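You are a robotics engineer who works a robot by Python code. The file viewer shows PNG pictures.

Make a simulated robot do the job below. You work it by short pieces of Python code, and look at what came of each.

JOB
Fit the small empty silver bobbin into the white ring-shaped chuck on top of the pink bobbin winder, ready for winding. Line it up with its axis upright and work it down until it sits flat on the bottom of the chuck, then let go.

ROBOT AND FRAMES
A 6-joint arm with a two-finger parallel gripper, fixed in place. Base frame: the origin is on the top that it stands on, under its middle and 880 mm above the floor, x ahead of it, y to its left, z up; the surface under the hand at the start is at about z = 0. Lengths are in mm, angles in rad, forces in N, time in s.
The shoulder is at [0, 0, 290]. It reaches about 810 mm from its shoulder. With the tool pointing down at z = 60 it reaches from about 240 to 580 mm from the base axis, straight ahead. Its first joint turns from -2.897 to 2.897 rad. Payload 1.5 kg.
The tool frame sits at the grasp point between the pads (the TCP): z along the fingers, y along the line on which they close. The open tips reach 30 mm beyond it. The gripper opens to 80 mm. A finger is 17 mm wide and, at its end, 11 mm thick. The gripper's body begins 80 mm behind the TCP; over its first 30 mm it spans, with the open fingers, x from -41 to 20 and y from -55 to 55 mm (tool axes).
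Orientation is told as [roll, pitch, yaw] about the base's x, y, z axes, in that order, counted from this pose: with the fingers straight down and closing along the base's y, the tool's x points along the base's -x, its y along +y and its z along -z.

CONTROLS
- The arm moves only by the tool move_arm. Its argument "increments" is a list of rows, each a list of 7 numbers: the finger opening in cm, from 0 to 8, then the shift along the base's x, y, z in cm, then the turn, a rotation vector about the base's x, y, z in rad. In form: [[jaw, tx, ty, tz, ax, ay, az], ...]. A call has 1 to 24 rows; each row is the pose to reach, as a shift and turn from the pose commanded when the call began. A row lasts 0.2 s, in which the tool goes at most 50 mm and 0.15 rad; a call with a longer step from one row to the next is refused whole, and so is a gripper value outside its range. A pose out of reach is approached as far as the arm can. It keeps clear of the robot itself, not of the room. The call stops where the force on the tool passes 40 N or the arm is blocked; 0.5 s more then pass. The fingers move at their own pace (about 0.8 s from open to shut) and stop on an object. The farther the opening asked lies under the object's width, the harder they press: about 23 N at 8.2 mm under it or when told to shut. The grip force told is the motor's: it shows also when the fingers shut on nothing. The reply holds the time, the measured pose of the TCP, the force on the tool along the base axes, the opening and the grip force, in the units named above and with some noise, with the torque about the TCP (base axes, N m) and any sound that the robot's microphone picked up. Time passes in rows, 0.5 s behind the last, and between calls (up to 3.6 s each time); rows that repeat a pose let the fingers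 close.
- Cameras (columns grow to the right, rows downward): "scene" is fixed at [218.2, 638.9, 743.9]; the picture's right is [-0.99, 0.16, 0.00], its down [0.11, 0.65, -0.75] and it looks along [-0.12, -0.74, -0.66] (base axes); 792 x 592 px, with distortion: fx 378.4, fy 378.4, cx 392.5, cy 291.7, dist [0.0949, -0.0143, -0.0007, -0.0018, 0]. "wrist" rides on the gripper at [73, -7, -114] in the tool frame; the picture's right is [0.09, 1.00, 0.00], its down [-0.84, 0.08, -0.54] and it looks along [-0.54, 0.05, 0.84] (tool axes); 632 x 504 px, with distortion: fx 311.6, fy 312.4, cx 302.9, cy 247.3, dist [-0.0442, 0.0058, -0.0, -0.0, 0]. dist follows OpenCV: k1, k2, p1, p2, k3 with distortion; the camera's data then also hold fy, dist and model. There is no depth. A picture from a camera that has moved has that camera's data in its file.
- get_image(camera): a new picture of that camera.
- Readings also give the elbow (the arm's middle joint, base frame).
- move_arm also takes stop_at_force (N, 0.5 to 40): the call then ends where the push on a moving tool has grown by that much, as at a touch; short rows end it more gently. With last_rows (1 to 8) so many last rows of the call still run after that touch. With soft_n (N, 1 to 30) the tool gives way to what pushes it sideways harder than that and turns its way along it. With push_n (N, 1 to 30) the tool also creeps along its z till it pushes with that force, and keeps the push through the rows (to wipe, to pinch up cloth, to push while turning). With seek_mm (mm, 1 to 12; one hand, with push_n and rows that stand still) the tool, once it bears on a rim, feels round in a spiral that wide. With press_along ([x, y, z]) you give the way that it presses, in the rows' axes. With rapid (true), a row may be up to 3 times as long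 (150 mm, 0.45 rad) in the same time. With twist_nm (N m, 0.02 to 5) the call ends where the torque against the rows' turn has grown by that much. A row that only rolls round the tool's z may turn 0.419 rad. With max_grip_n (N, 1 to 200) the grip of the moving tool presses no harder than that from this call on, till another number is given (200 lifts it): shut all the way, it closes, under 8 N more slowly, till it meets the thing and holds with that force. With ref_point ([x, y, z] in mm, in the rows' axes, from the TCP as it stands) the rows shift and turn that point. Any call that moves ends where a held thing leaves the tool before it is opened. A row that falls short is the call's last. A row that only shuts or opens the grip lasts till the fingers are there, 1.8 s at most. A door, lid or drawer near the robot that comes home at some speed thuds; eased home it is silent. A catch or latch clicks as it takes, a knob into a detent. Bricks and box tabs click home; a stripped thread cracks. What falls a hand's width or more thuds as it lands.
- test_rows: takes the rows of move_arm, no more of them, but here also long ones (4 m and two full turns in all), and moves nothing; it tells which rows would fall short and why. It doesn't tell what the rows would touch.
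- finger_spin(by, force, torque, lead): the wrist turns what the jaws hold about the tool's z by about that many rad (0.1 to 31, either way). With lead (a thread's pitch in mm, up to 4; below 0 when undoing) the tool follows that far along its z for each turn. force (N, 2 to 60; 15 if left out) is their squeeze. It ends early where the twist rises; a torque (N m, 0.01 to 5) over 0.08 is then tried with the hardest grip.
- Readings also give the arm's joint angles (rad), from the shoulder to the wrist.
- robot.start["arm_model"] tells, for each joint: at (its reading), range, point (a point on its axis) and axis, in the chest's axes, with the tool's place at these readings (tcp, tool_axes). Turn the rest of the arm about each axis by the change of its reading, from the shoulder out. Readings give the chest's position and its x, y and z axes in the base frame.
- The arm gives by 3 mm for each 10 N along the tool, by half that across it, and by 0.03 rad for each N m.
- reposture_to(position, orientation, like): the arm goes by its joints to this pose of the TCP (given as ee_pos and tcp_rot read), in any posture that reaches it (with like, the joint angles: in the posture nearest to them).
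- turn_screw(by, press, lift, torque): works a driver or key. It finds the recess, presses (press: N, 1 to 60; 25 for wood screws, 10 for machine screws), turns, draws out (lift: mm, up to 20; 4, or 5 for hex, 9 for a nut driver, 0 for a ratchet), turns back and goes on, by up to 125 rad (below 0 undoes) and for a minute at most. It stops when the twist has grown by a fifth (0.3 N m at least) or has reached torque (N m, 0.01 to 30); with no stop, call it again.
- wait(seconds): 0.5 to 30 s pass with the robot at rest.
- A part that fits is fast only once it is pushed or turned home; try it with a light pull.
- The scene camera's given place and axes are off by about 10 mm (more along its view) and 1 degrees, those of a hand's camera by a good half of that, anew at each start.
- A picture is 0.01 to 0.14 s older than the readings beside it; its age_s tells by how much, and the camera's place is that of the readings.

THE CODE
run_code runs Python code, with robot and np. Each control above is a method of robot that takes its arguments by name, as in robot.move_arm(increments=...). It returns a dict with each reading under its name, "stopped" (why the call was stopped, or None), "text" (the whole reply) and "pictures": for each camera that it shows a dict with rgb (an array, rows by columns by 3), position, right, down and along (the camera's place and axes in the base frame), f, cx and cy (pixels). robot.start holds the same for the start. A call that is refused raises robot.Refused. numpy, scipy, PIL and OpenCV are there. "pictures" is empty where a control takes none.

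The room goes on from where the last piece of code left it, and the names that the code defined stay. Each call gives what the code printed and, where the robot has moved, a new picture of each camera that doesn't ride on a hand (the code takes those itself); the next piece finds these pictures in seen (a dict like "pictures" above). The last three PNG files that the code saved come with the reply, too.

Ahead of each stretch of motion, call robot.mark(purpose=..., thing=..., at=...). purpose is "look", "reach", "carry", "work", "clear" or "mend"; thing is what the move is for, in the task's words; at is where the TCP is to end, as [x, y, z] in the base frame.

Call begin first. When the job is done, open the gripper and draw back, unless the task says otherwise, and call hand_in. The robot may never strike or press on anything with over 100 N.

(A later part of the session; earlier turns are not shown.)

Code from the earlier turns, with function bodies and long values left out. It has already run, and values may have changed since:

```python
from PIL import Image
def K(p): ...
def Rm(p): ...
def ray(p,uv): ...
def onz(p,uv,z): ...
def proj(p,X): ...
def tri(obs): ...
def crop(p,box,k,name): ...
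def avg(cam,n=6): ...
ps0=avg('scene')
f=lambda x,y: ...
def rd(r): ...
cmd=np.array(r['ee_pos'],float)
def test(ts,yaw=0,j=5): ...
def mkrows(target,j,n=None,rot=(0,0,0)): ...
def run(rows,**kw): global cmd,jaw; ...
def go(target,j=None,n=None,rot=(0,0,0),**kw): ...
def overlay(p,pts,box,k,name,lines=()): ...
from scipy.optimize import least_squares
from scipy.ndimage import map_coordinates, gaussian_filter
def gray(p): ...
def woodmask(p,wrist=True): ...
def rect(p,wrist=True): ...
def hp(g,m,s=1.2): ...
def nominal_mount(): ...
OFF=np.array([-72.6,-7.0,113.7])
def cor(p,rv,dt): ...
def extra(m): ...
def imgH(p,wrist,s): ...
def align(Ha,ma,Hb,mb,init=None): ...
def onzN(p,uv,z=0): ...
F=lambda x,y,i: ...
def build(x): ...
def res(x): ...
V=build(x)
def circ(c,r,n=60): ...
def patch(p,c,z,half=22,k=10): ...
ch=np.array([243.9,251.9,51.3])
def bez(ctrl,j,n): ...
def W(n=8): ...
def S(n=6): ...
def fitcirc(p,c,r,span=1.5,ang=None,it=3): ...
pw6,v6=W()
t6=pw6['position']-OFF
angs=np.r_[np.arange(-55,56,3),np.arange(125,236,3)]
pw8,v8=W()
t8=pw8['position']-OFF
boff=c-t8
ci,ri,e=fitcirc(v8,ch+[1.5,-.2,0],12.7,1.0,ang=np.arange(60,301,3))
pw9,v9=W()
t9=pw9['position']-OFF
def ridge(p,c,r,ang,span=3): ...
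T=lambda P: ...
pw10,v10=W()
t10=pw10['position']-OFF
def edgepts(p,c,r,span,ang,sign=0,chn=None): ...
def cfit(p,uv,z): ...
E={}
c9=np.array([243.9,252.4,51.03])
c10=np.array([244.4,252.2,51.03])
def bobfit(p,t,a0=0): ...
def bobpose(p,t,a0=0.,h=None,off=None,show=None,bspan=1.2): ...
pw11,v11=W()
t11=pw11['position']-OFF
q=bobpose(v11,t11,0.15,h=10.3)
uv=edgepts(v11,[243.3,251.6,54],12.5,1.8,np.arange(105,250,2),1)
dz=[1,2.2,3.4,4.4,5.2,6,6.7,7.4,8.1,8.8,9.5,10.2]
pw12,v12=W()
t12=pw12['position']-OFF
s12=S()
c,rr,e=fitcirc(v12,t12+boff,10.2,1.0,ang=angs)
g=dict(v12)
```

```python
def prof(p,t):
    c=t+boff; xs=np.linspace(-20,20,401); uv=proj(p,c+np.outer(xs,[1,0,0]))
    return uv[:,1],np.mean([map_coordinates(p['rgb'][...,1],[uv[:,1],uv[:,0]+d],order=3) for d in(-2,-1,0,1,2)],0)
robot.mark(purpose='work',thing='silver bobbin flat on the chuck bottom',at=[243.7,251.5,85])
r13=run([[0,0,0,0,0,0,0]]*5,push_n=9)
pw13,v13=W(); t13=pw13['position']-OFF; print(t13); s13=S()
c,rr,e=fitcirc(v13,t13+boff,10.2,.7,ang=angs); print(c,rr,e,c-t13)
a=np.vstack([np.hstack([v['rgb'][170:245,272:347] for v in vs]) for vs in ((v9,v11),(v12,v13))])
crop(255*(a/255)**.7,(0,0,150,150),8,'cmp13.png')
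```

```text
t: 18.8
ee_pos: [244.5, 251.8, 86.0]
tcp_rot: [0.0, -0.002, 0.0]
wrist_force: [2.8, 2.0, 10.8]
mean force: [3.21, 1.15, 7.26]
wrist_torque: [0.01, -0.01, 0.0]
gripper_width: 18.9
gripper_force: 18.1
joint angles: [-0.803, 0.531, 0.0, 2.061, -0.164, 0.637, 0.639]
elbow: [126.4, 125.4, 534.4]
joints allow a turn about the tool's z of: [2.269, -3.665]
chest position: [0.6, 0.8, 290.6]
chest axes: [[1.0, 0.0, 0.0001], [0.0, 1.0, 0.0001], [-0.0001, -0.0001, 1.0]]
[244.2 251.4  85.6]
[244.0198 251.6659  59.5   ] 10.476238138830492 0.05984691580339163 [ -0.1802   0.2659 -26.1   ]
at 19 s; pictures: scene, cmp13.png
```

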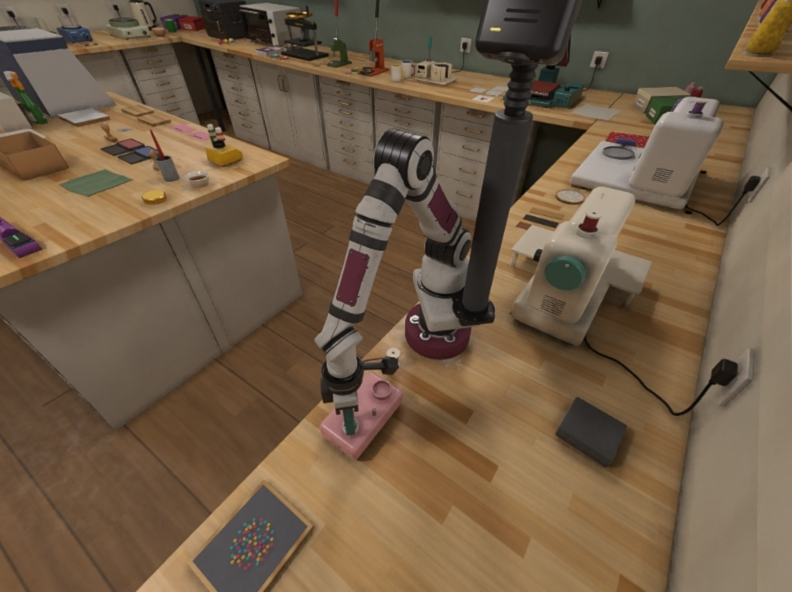

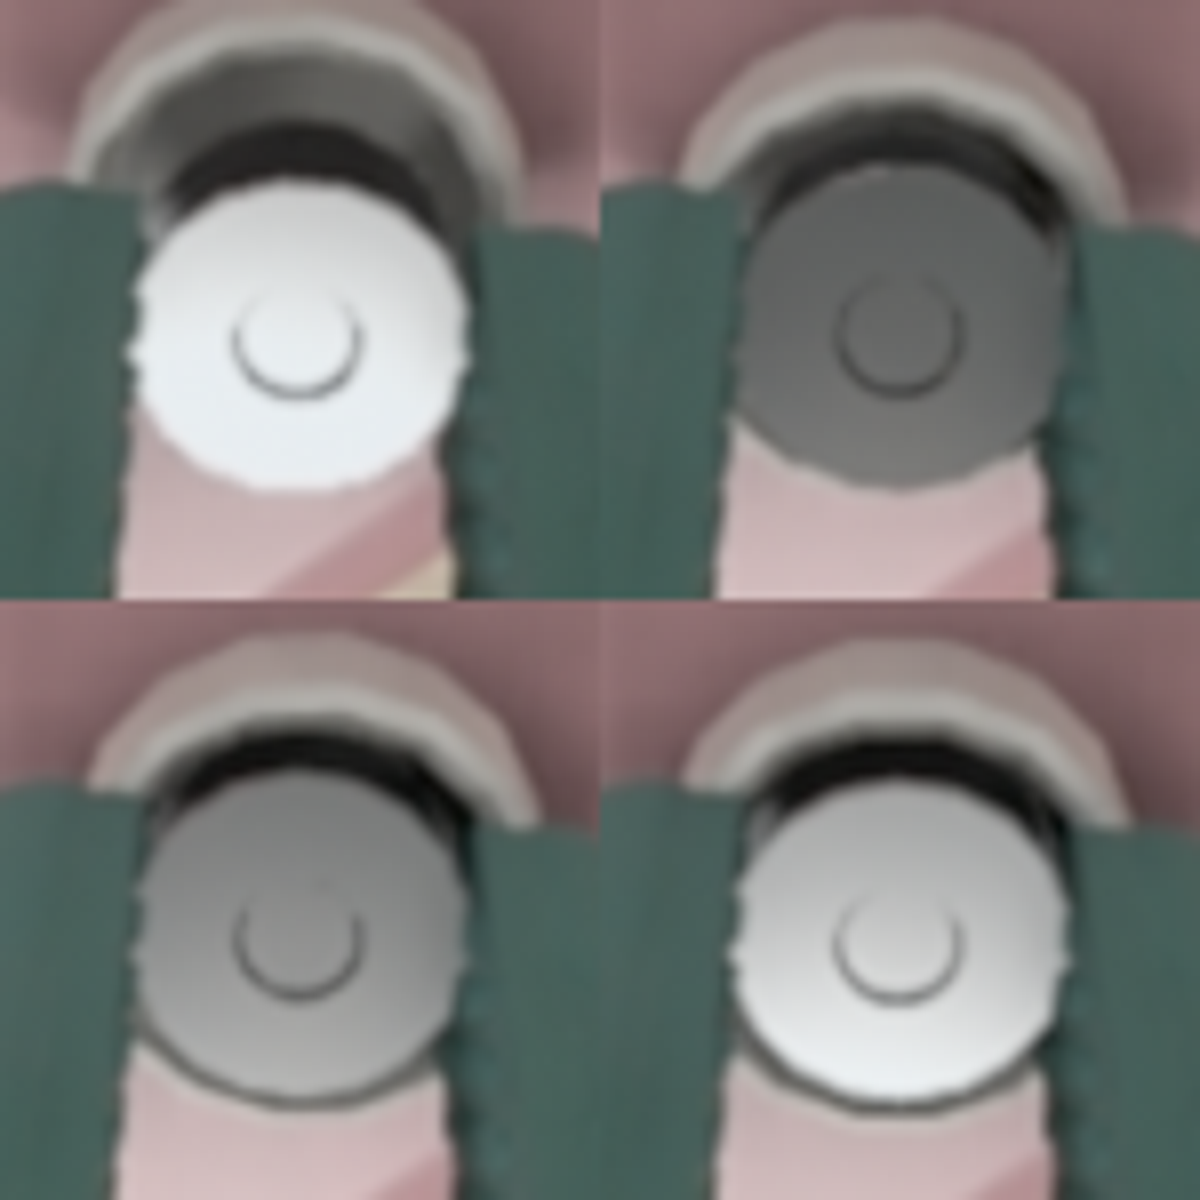

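```python
r14=run([[0,0,0,0,0,0,0]]*4,push_n=14)
pw14,v14=W(); t14=pw14['position']-OFF; print(t14); s14=S()
c,rr,e=fitcirc(v14,t14+boff,10.2,.8,ang=angs); print(c,rr,e,c-t14)
a=np.vstack([np.hstack([v['rgb'][170:245,272:347] for v in vs]) for vs in ((v9,v12),(v13,v14))])
crop(255*(a/255)**.7,(0,0,150,150),8,'cmp14.png')
```

```text
t: 19.8
ee_pos: [244.5, 251.8, 86.0]
tcp_rot: [0.0, -0.002, 0.0]
wrist_force: [3.6, 1.2, 13.7]
mean force: [2.68, 1.07, 13.26]
wrist_torque: [0.0, 0.0, -0.03]
gripper_width: 18.9
gripper_force: 17.6
joint angles: [-0.803, 0.531, 0.0, 2.059, -0.164, 0.637, 0.639]
elbow: [120.8, 127.7, 534.3]
joints allow a turn about the tool's z of: [2.269, -3.665]
chest position: [0.6, 0.8, 290.6]
chest axes: [[1.0, 0.0, 0.0001], [0.0, 1.0, 0.0001], [-0.0001, -0.0001, 1.0]]
[244.2 251.5  85.6]
[243.9959 251.7418  59.5   ] 10.478844397582062 0.06283218643863897 [ -0.2041   0.2418 -26.1   ]
at 20 s; pictures: scene, cmp14.png
```

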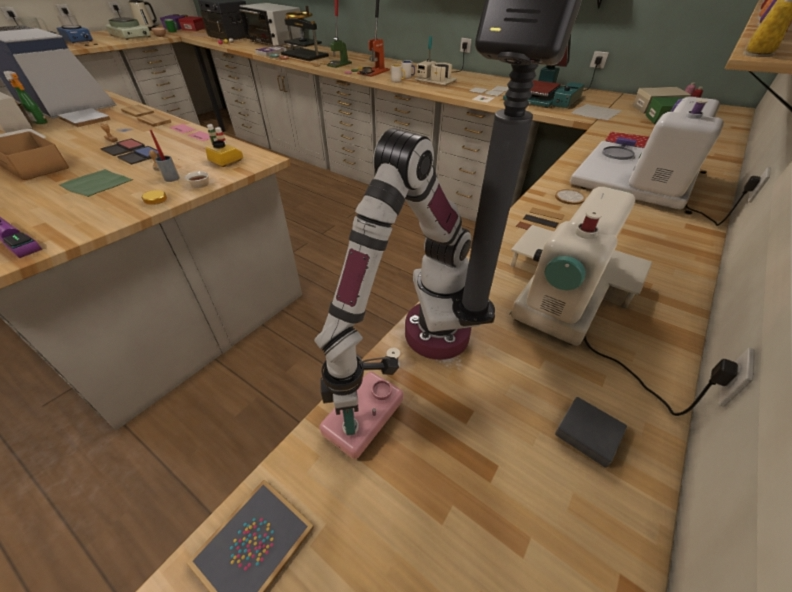

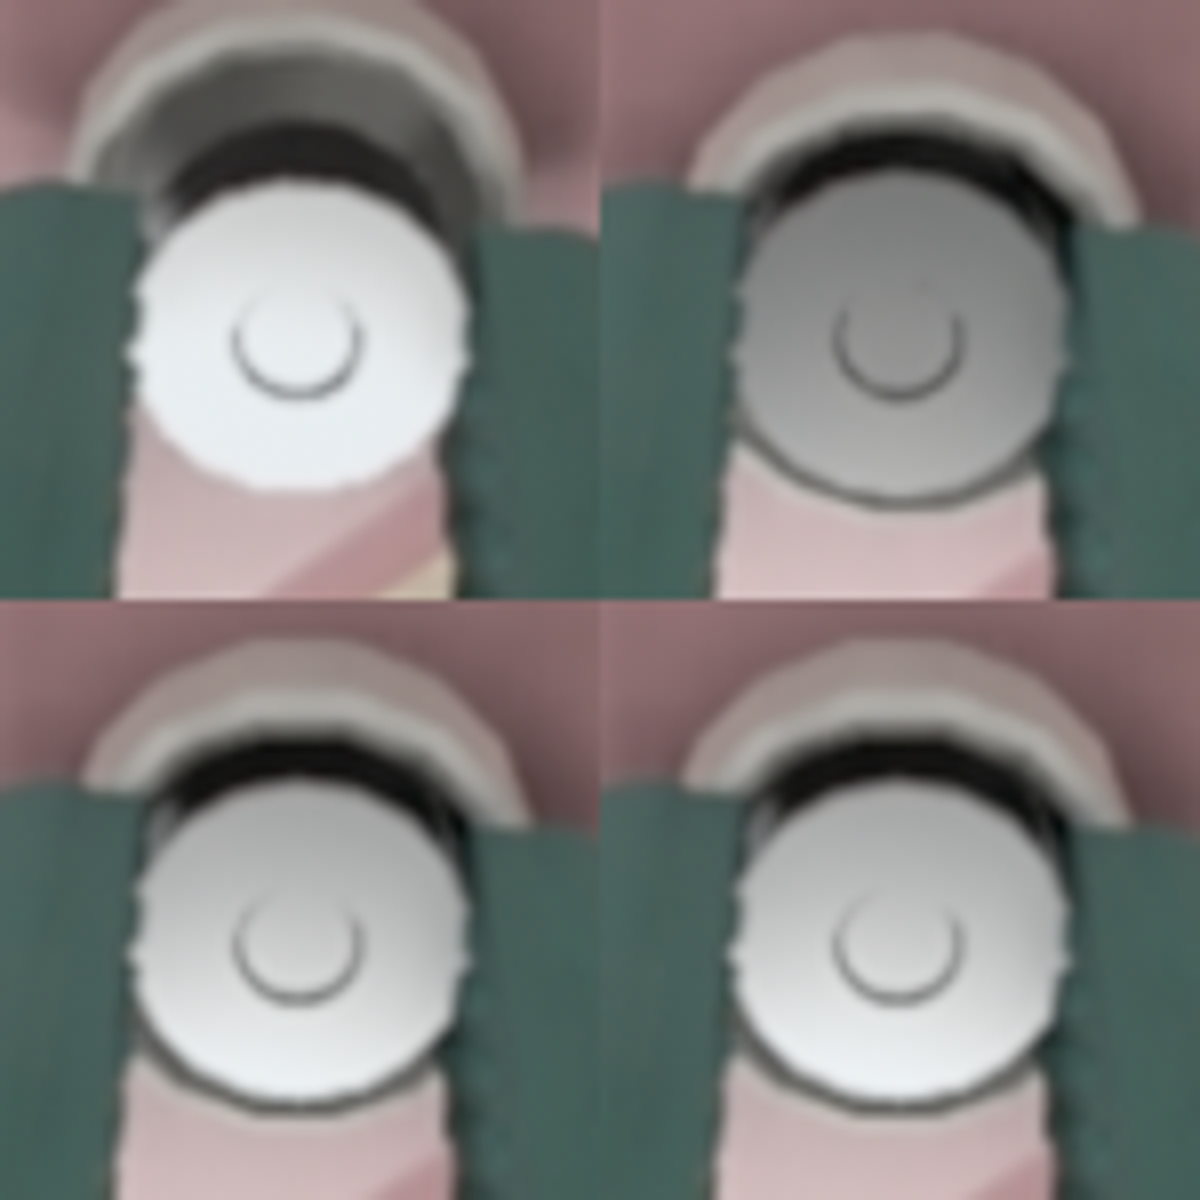

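```python
robot.mark(purpose='clear',thing='silver bobbin',at=[244.5,251.8,170])
r15=run([[0,0.02,0,0.2,0,0,0],[0,0.04,0,0.36,0,0,0],[3.2,0.04,0,0.38,0,0,0],[3.2,0.04,0,0.4,0,0,0]])
pw15,v15=W(); t15=pw15['position']-OFF; print(t15); s15=S()
a=np.hstack([v['rgb'][170:245,272:347] for v in (v14,v15)])
crop(255*(a/255)**.7,(0,0,150,75),9,'cmp15.png')
```

```text
t: 20.8
ee_pos: [243.4, 249.6, 84.2]
tcp_rot: [0.002, 0.0, 0.0]
wrist_force: [-0.8, 0.5, -0.3]
wrist_torque: [0.01, 0.03, 0.01]
gripper_width: 32.4
gripper_force: 0.2
joint angles: [-0.799, 0.532, 0.0, 2.063, -0.159, 0.632, 0.635]
elbow: [120.8, 127.7, 534.3]
joints allow a turn about the tool's z of: [2.269, -3.665]
chest position: [0.6, 0.8, 290.6]
chest axes: [[1.0, 0.0, 0.0], [0.0, 1.0, 0.0], [0.0, 0.0, 1.0]]
[243.2 250.4  85. ]
at 21 s; pictures: scene, cmp15.png
```

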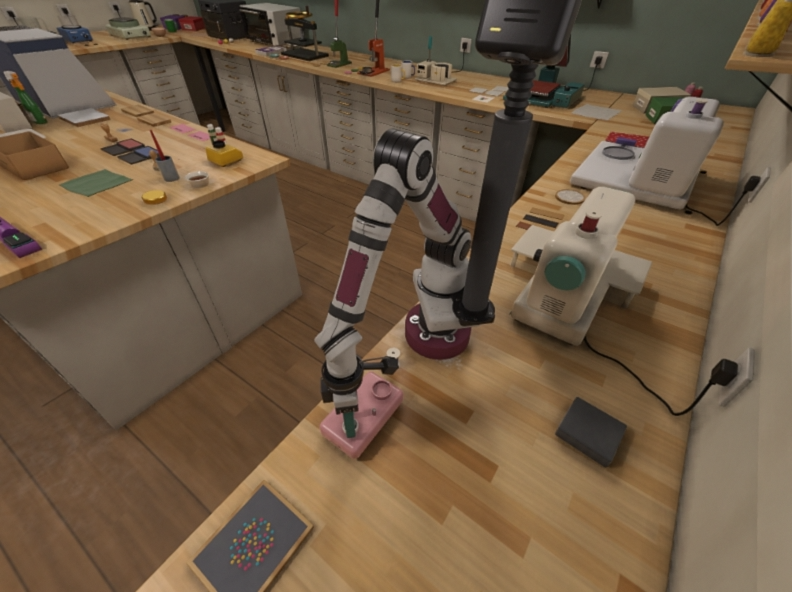

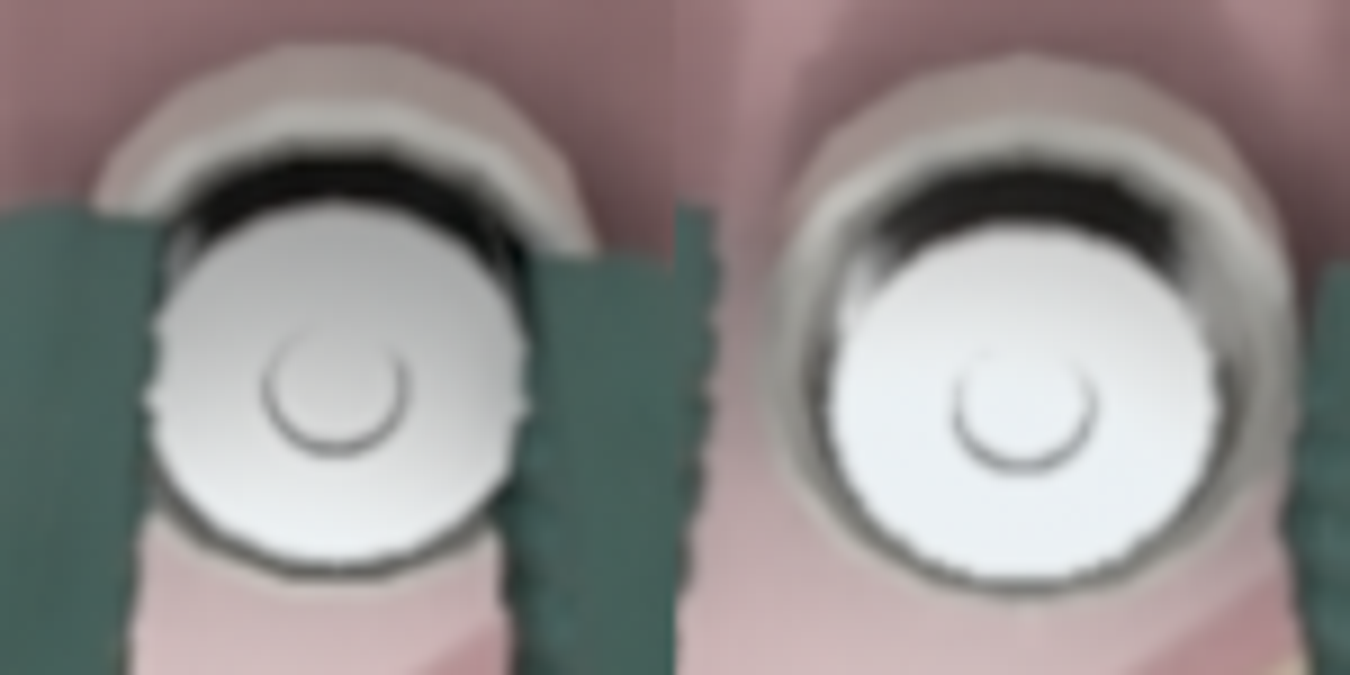

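```python
c,rr,e=fitcirc(v15,[244,251.7,59.3],10.25,.9); print('released',c,rr,e)
robot.mark(purpose='clear',thing='silver bobbin',at=[243.4,249.6,190])
r16=go(cmd+[0,0,106],j=50,n=6)
pw16,v16=W(); t16=pw16['position']-OFF; print(t16); s16=S(8)
c,rr,e=fitcirc(v16,[244,251.7,59.3],10.25,1.4); print(c,rr,e)
Image.fromarray(np.hstack([patch(v16,[243.5,251.7],54.5,25,13),patch(s16,[243.5,251.7],54.5,25,13)])).save('fin.png')
a=np.hstack([ps0['rgb'][335:475,305:445],s16['rgb'][335:475,305:445]])
crop(a,(0,0,280,140),5,'fin_s.png')
crop(pw16,(0,0,632,504),2,'fin_w.png')
```

```text
released [243.284  251.6372  59.3   ] 10.348141664441329 0.09753197225334453
t: 22.5
ee_pos: [243.1, 250.6, 191.2]
tcp_rot: [0.002, 0.0, 0.0]
wrist_force: [0.9, 0.1, -0.3]
wrist_torque: [-0.01, 0.01, 0.03]
gripper_width: 50.2
gripper_force: 0.1
joint angles: [-0.799, 0.284, 0.0, 1.967, -0.278, 1.04, 0.52]
elbow: [77.9, 80.5, 571.0]
joints allow a turn about the tool's z of: [2.443, -3.491]
chest position: [0.6, 0.8, 290.6]
chest axes: [[1.0, 0.0, 0.0], [0.0, 1.0, 0.0], [0.0, 0.0, 1.0]]
[244.8 250.1 192. ]
[244.5141 251.5227  59.3   ] 11.878725035395405 0.1778848593120772
at 23 s; pictures: scene, fin.png, fin_s.png, fin_w.png
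```

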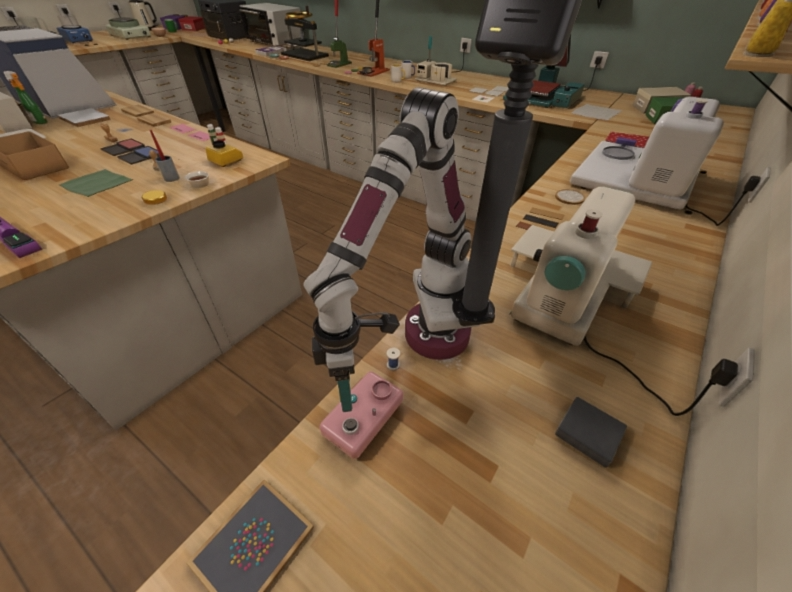

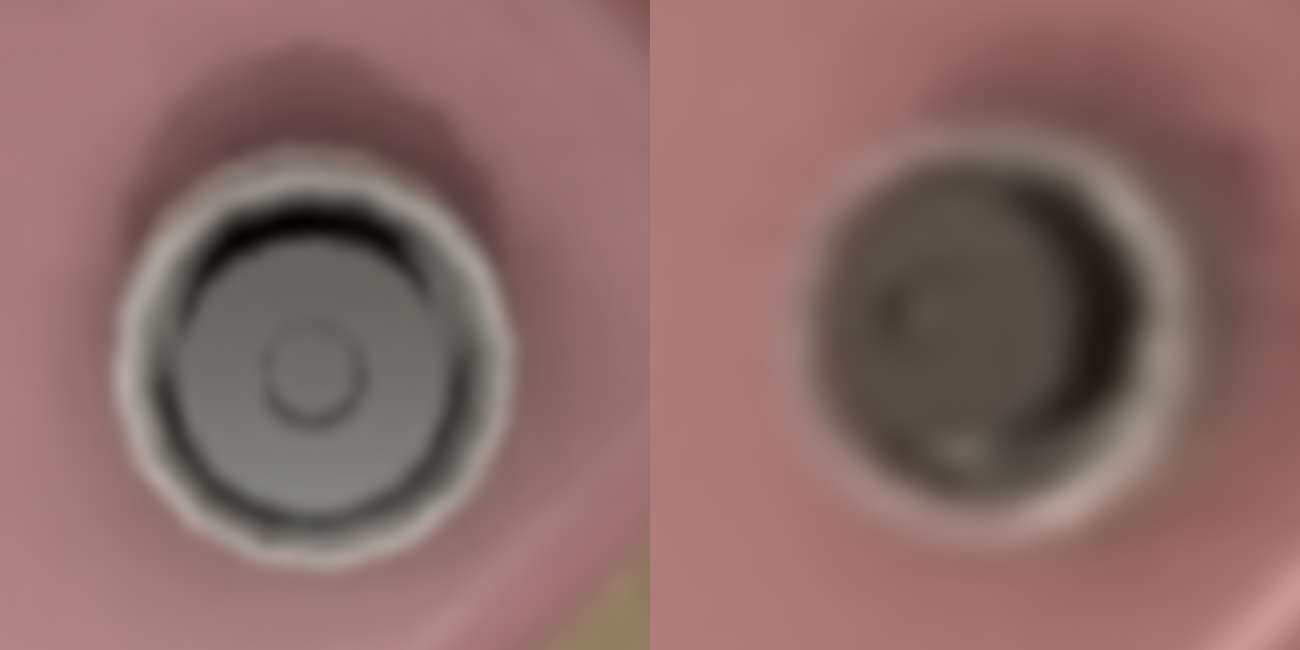

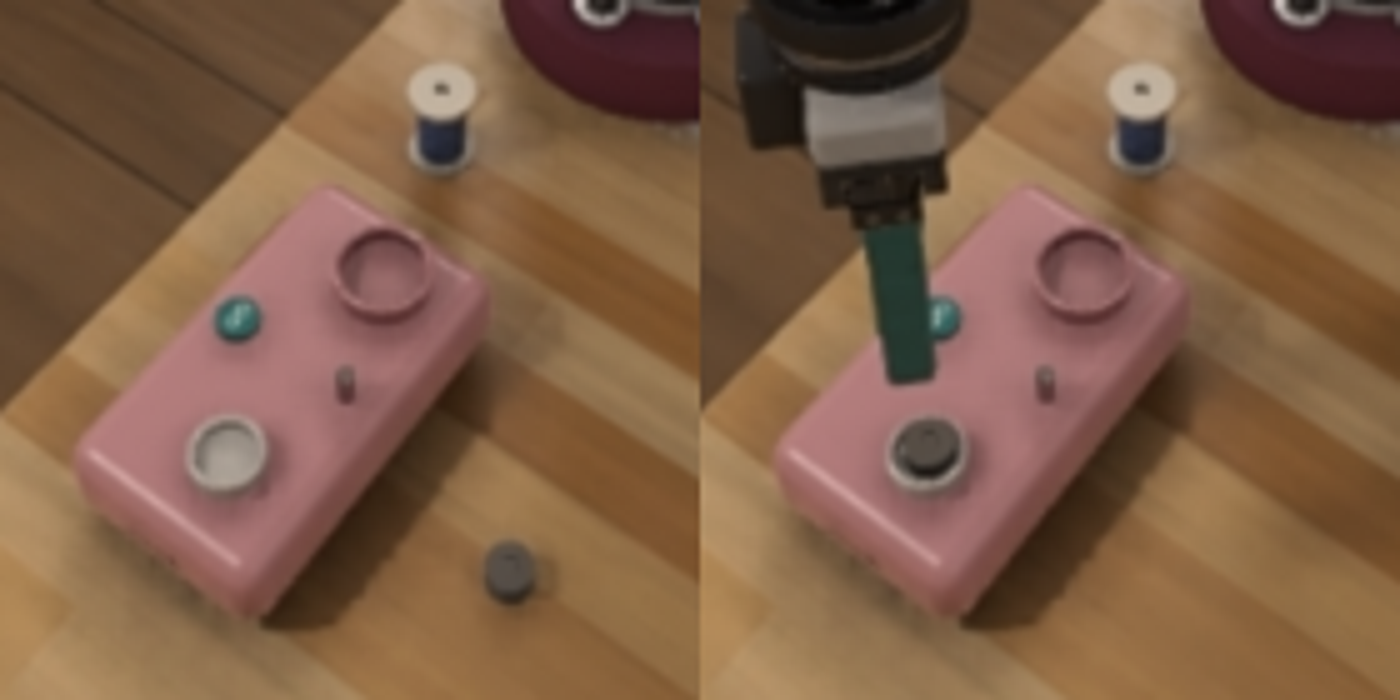

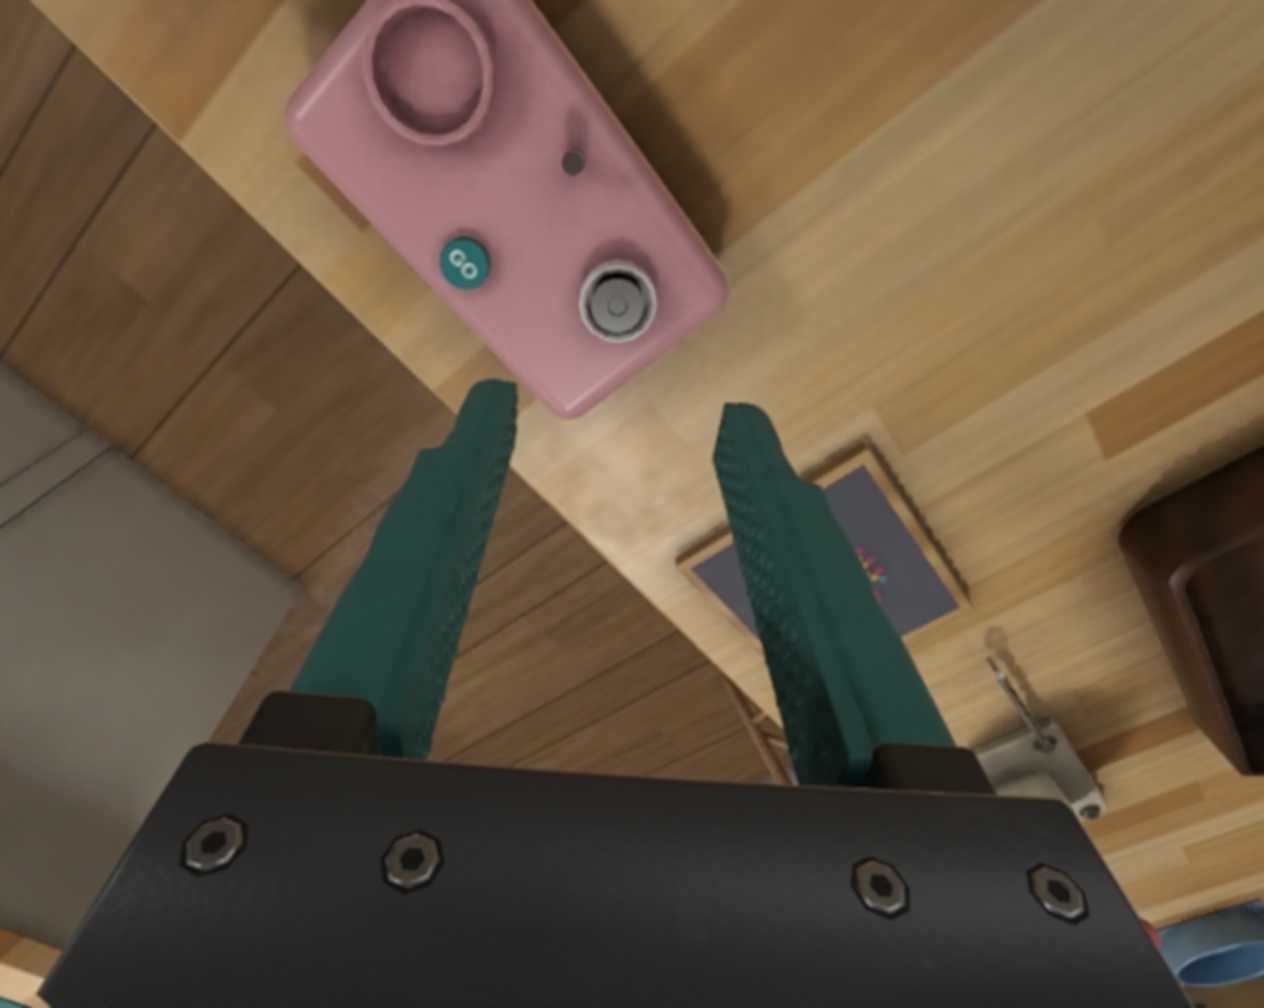

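```python
def stretch(im,lo,hi): return np.clip((im.astype(float)-lo)/(hi-lo)*255,0,255).astype(np.uint8)
a=stretch(patch(v8,[244.4,251.5],54.5,20,15),80,200); b=stretch(patch(V[4],[244.2,252.3],54.5,20,15),70,190)
c_=stretch(patch(V[2],[242.6,252.2],54.5,20,15),90,200); d=stretch(patch(v9,[242.3,252],54.5,20,15),0,150)
Image.fromarray(np.vstack([np.hstack([a,b]),np.hstack([c_,d])])).save('empty.png')
u16=edgepts(v16,[245.8,250.7,59.3],10.25,.8,np.arange(0,360,4),-1); q16=cfit(v16,u16,59.3); print(q16)
P=onzN(v16,u16,59.3)[:,:2]-q16[:2]; print('roundness',np.percentile(np.linalg.norm(P,axis=1),[10,50,90]))
ur=edgepts(v16,[246.6,250.9,54.5],15.2,1.0,np.arange(0,360,4),-1); print('rim16',cfit(v16,ur,54.5))
ur=edgepts(v15,[243,252,54.5],12.4,1.0,np.r_[np.arange(-40,41,4),np.arange(130,231,4)],1); print('rim15',cfit(v15,ur,54.5))
for v in (v8,V[4],V[2],v9,v15,v16):
    d=np.array([243.5,251.7,54.5])-v['position']; print(d[:2]/-d[2])
```

```text
[245.9259 250.5251  10.2282]
roundness [ 9.9641 10.2455 10.3591]
rim16 [246.7004 250.8331  15.5402]
rim15 [242.4691 251.9422  11.9458]
[0.3535 0.0472]
[ 0.0325 -0.5646]
[ 0.8571 -0.1716]
[0.445  0.0438]
[0.4827 0.0638]
[0.2671 0.0374]
at 23 s; pictures: empty.png
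```

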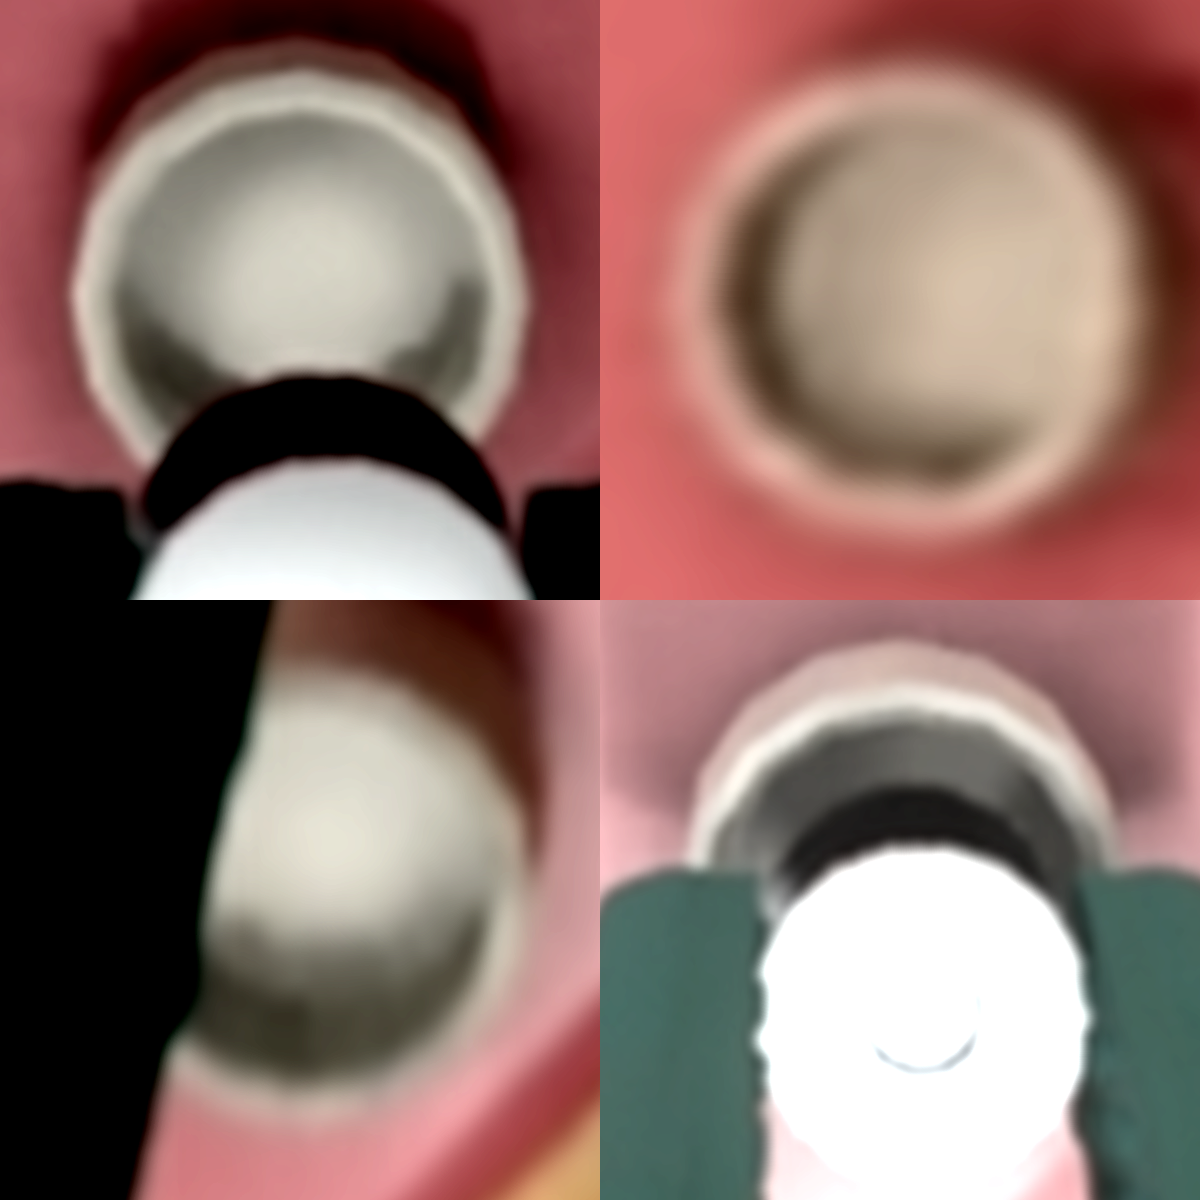

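Request:
hand_in()

```text
Handed in.
```

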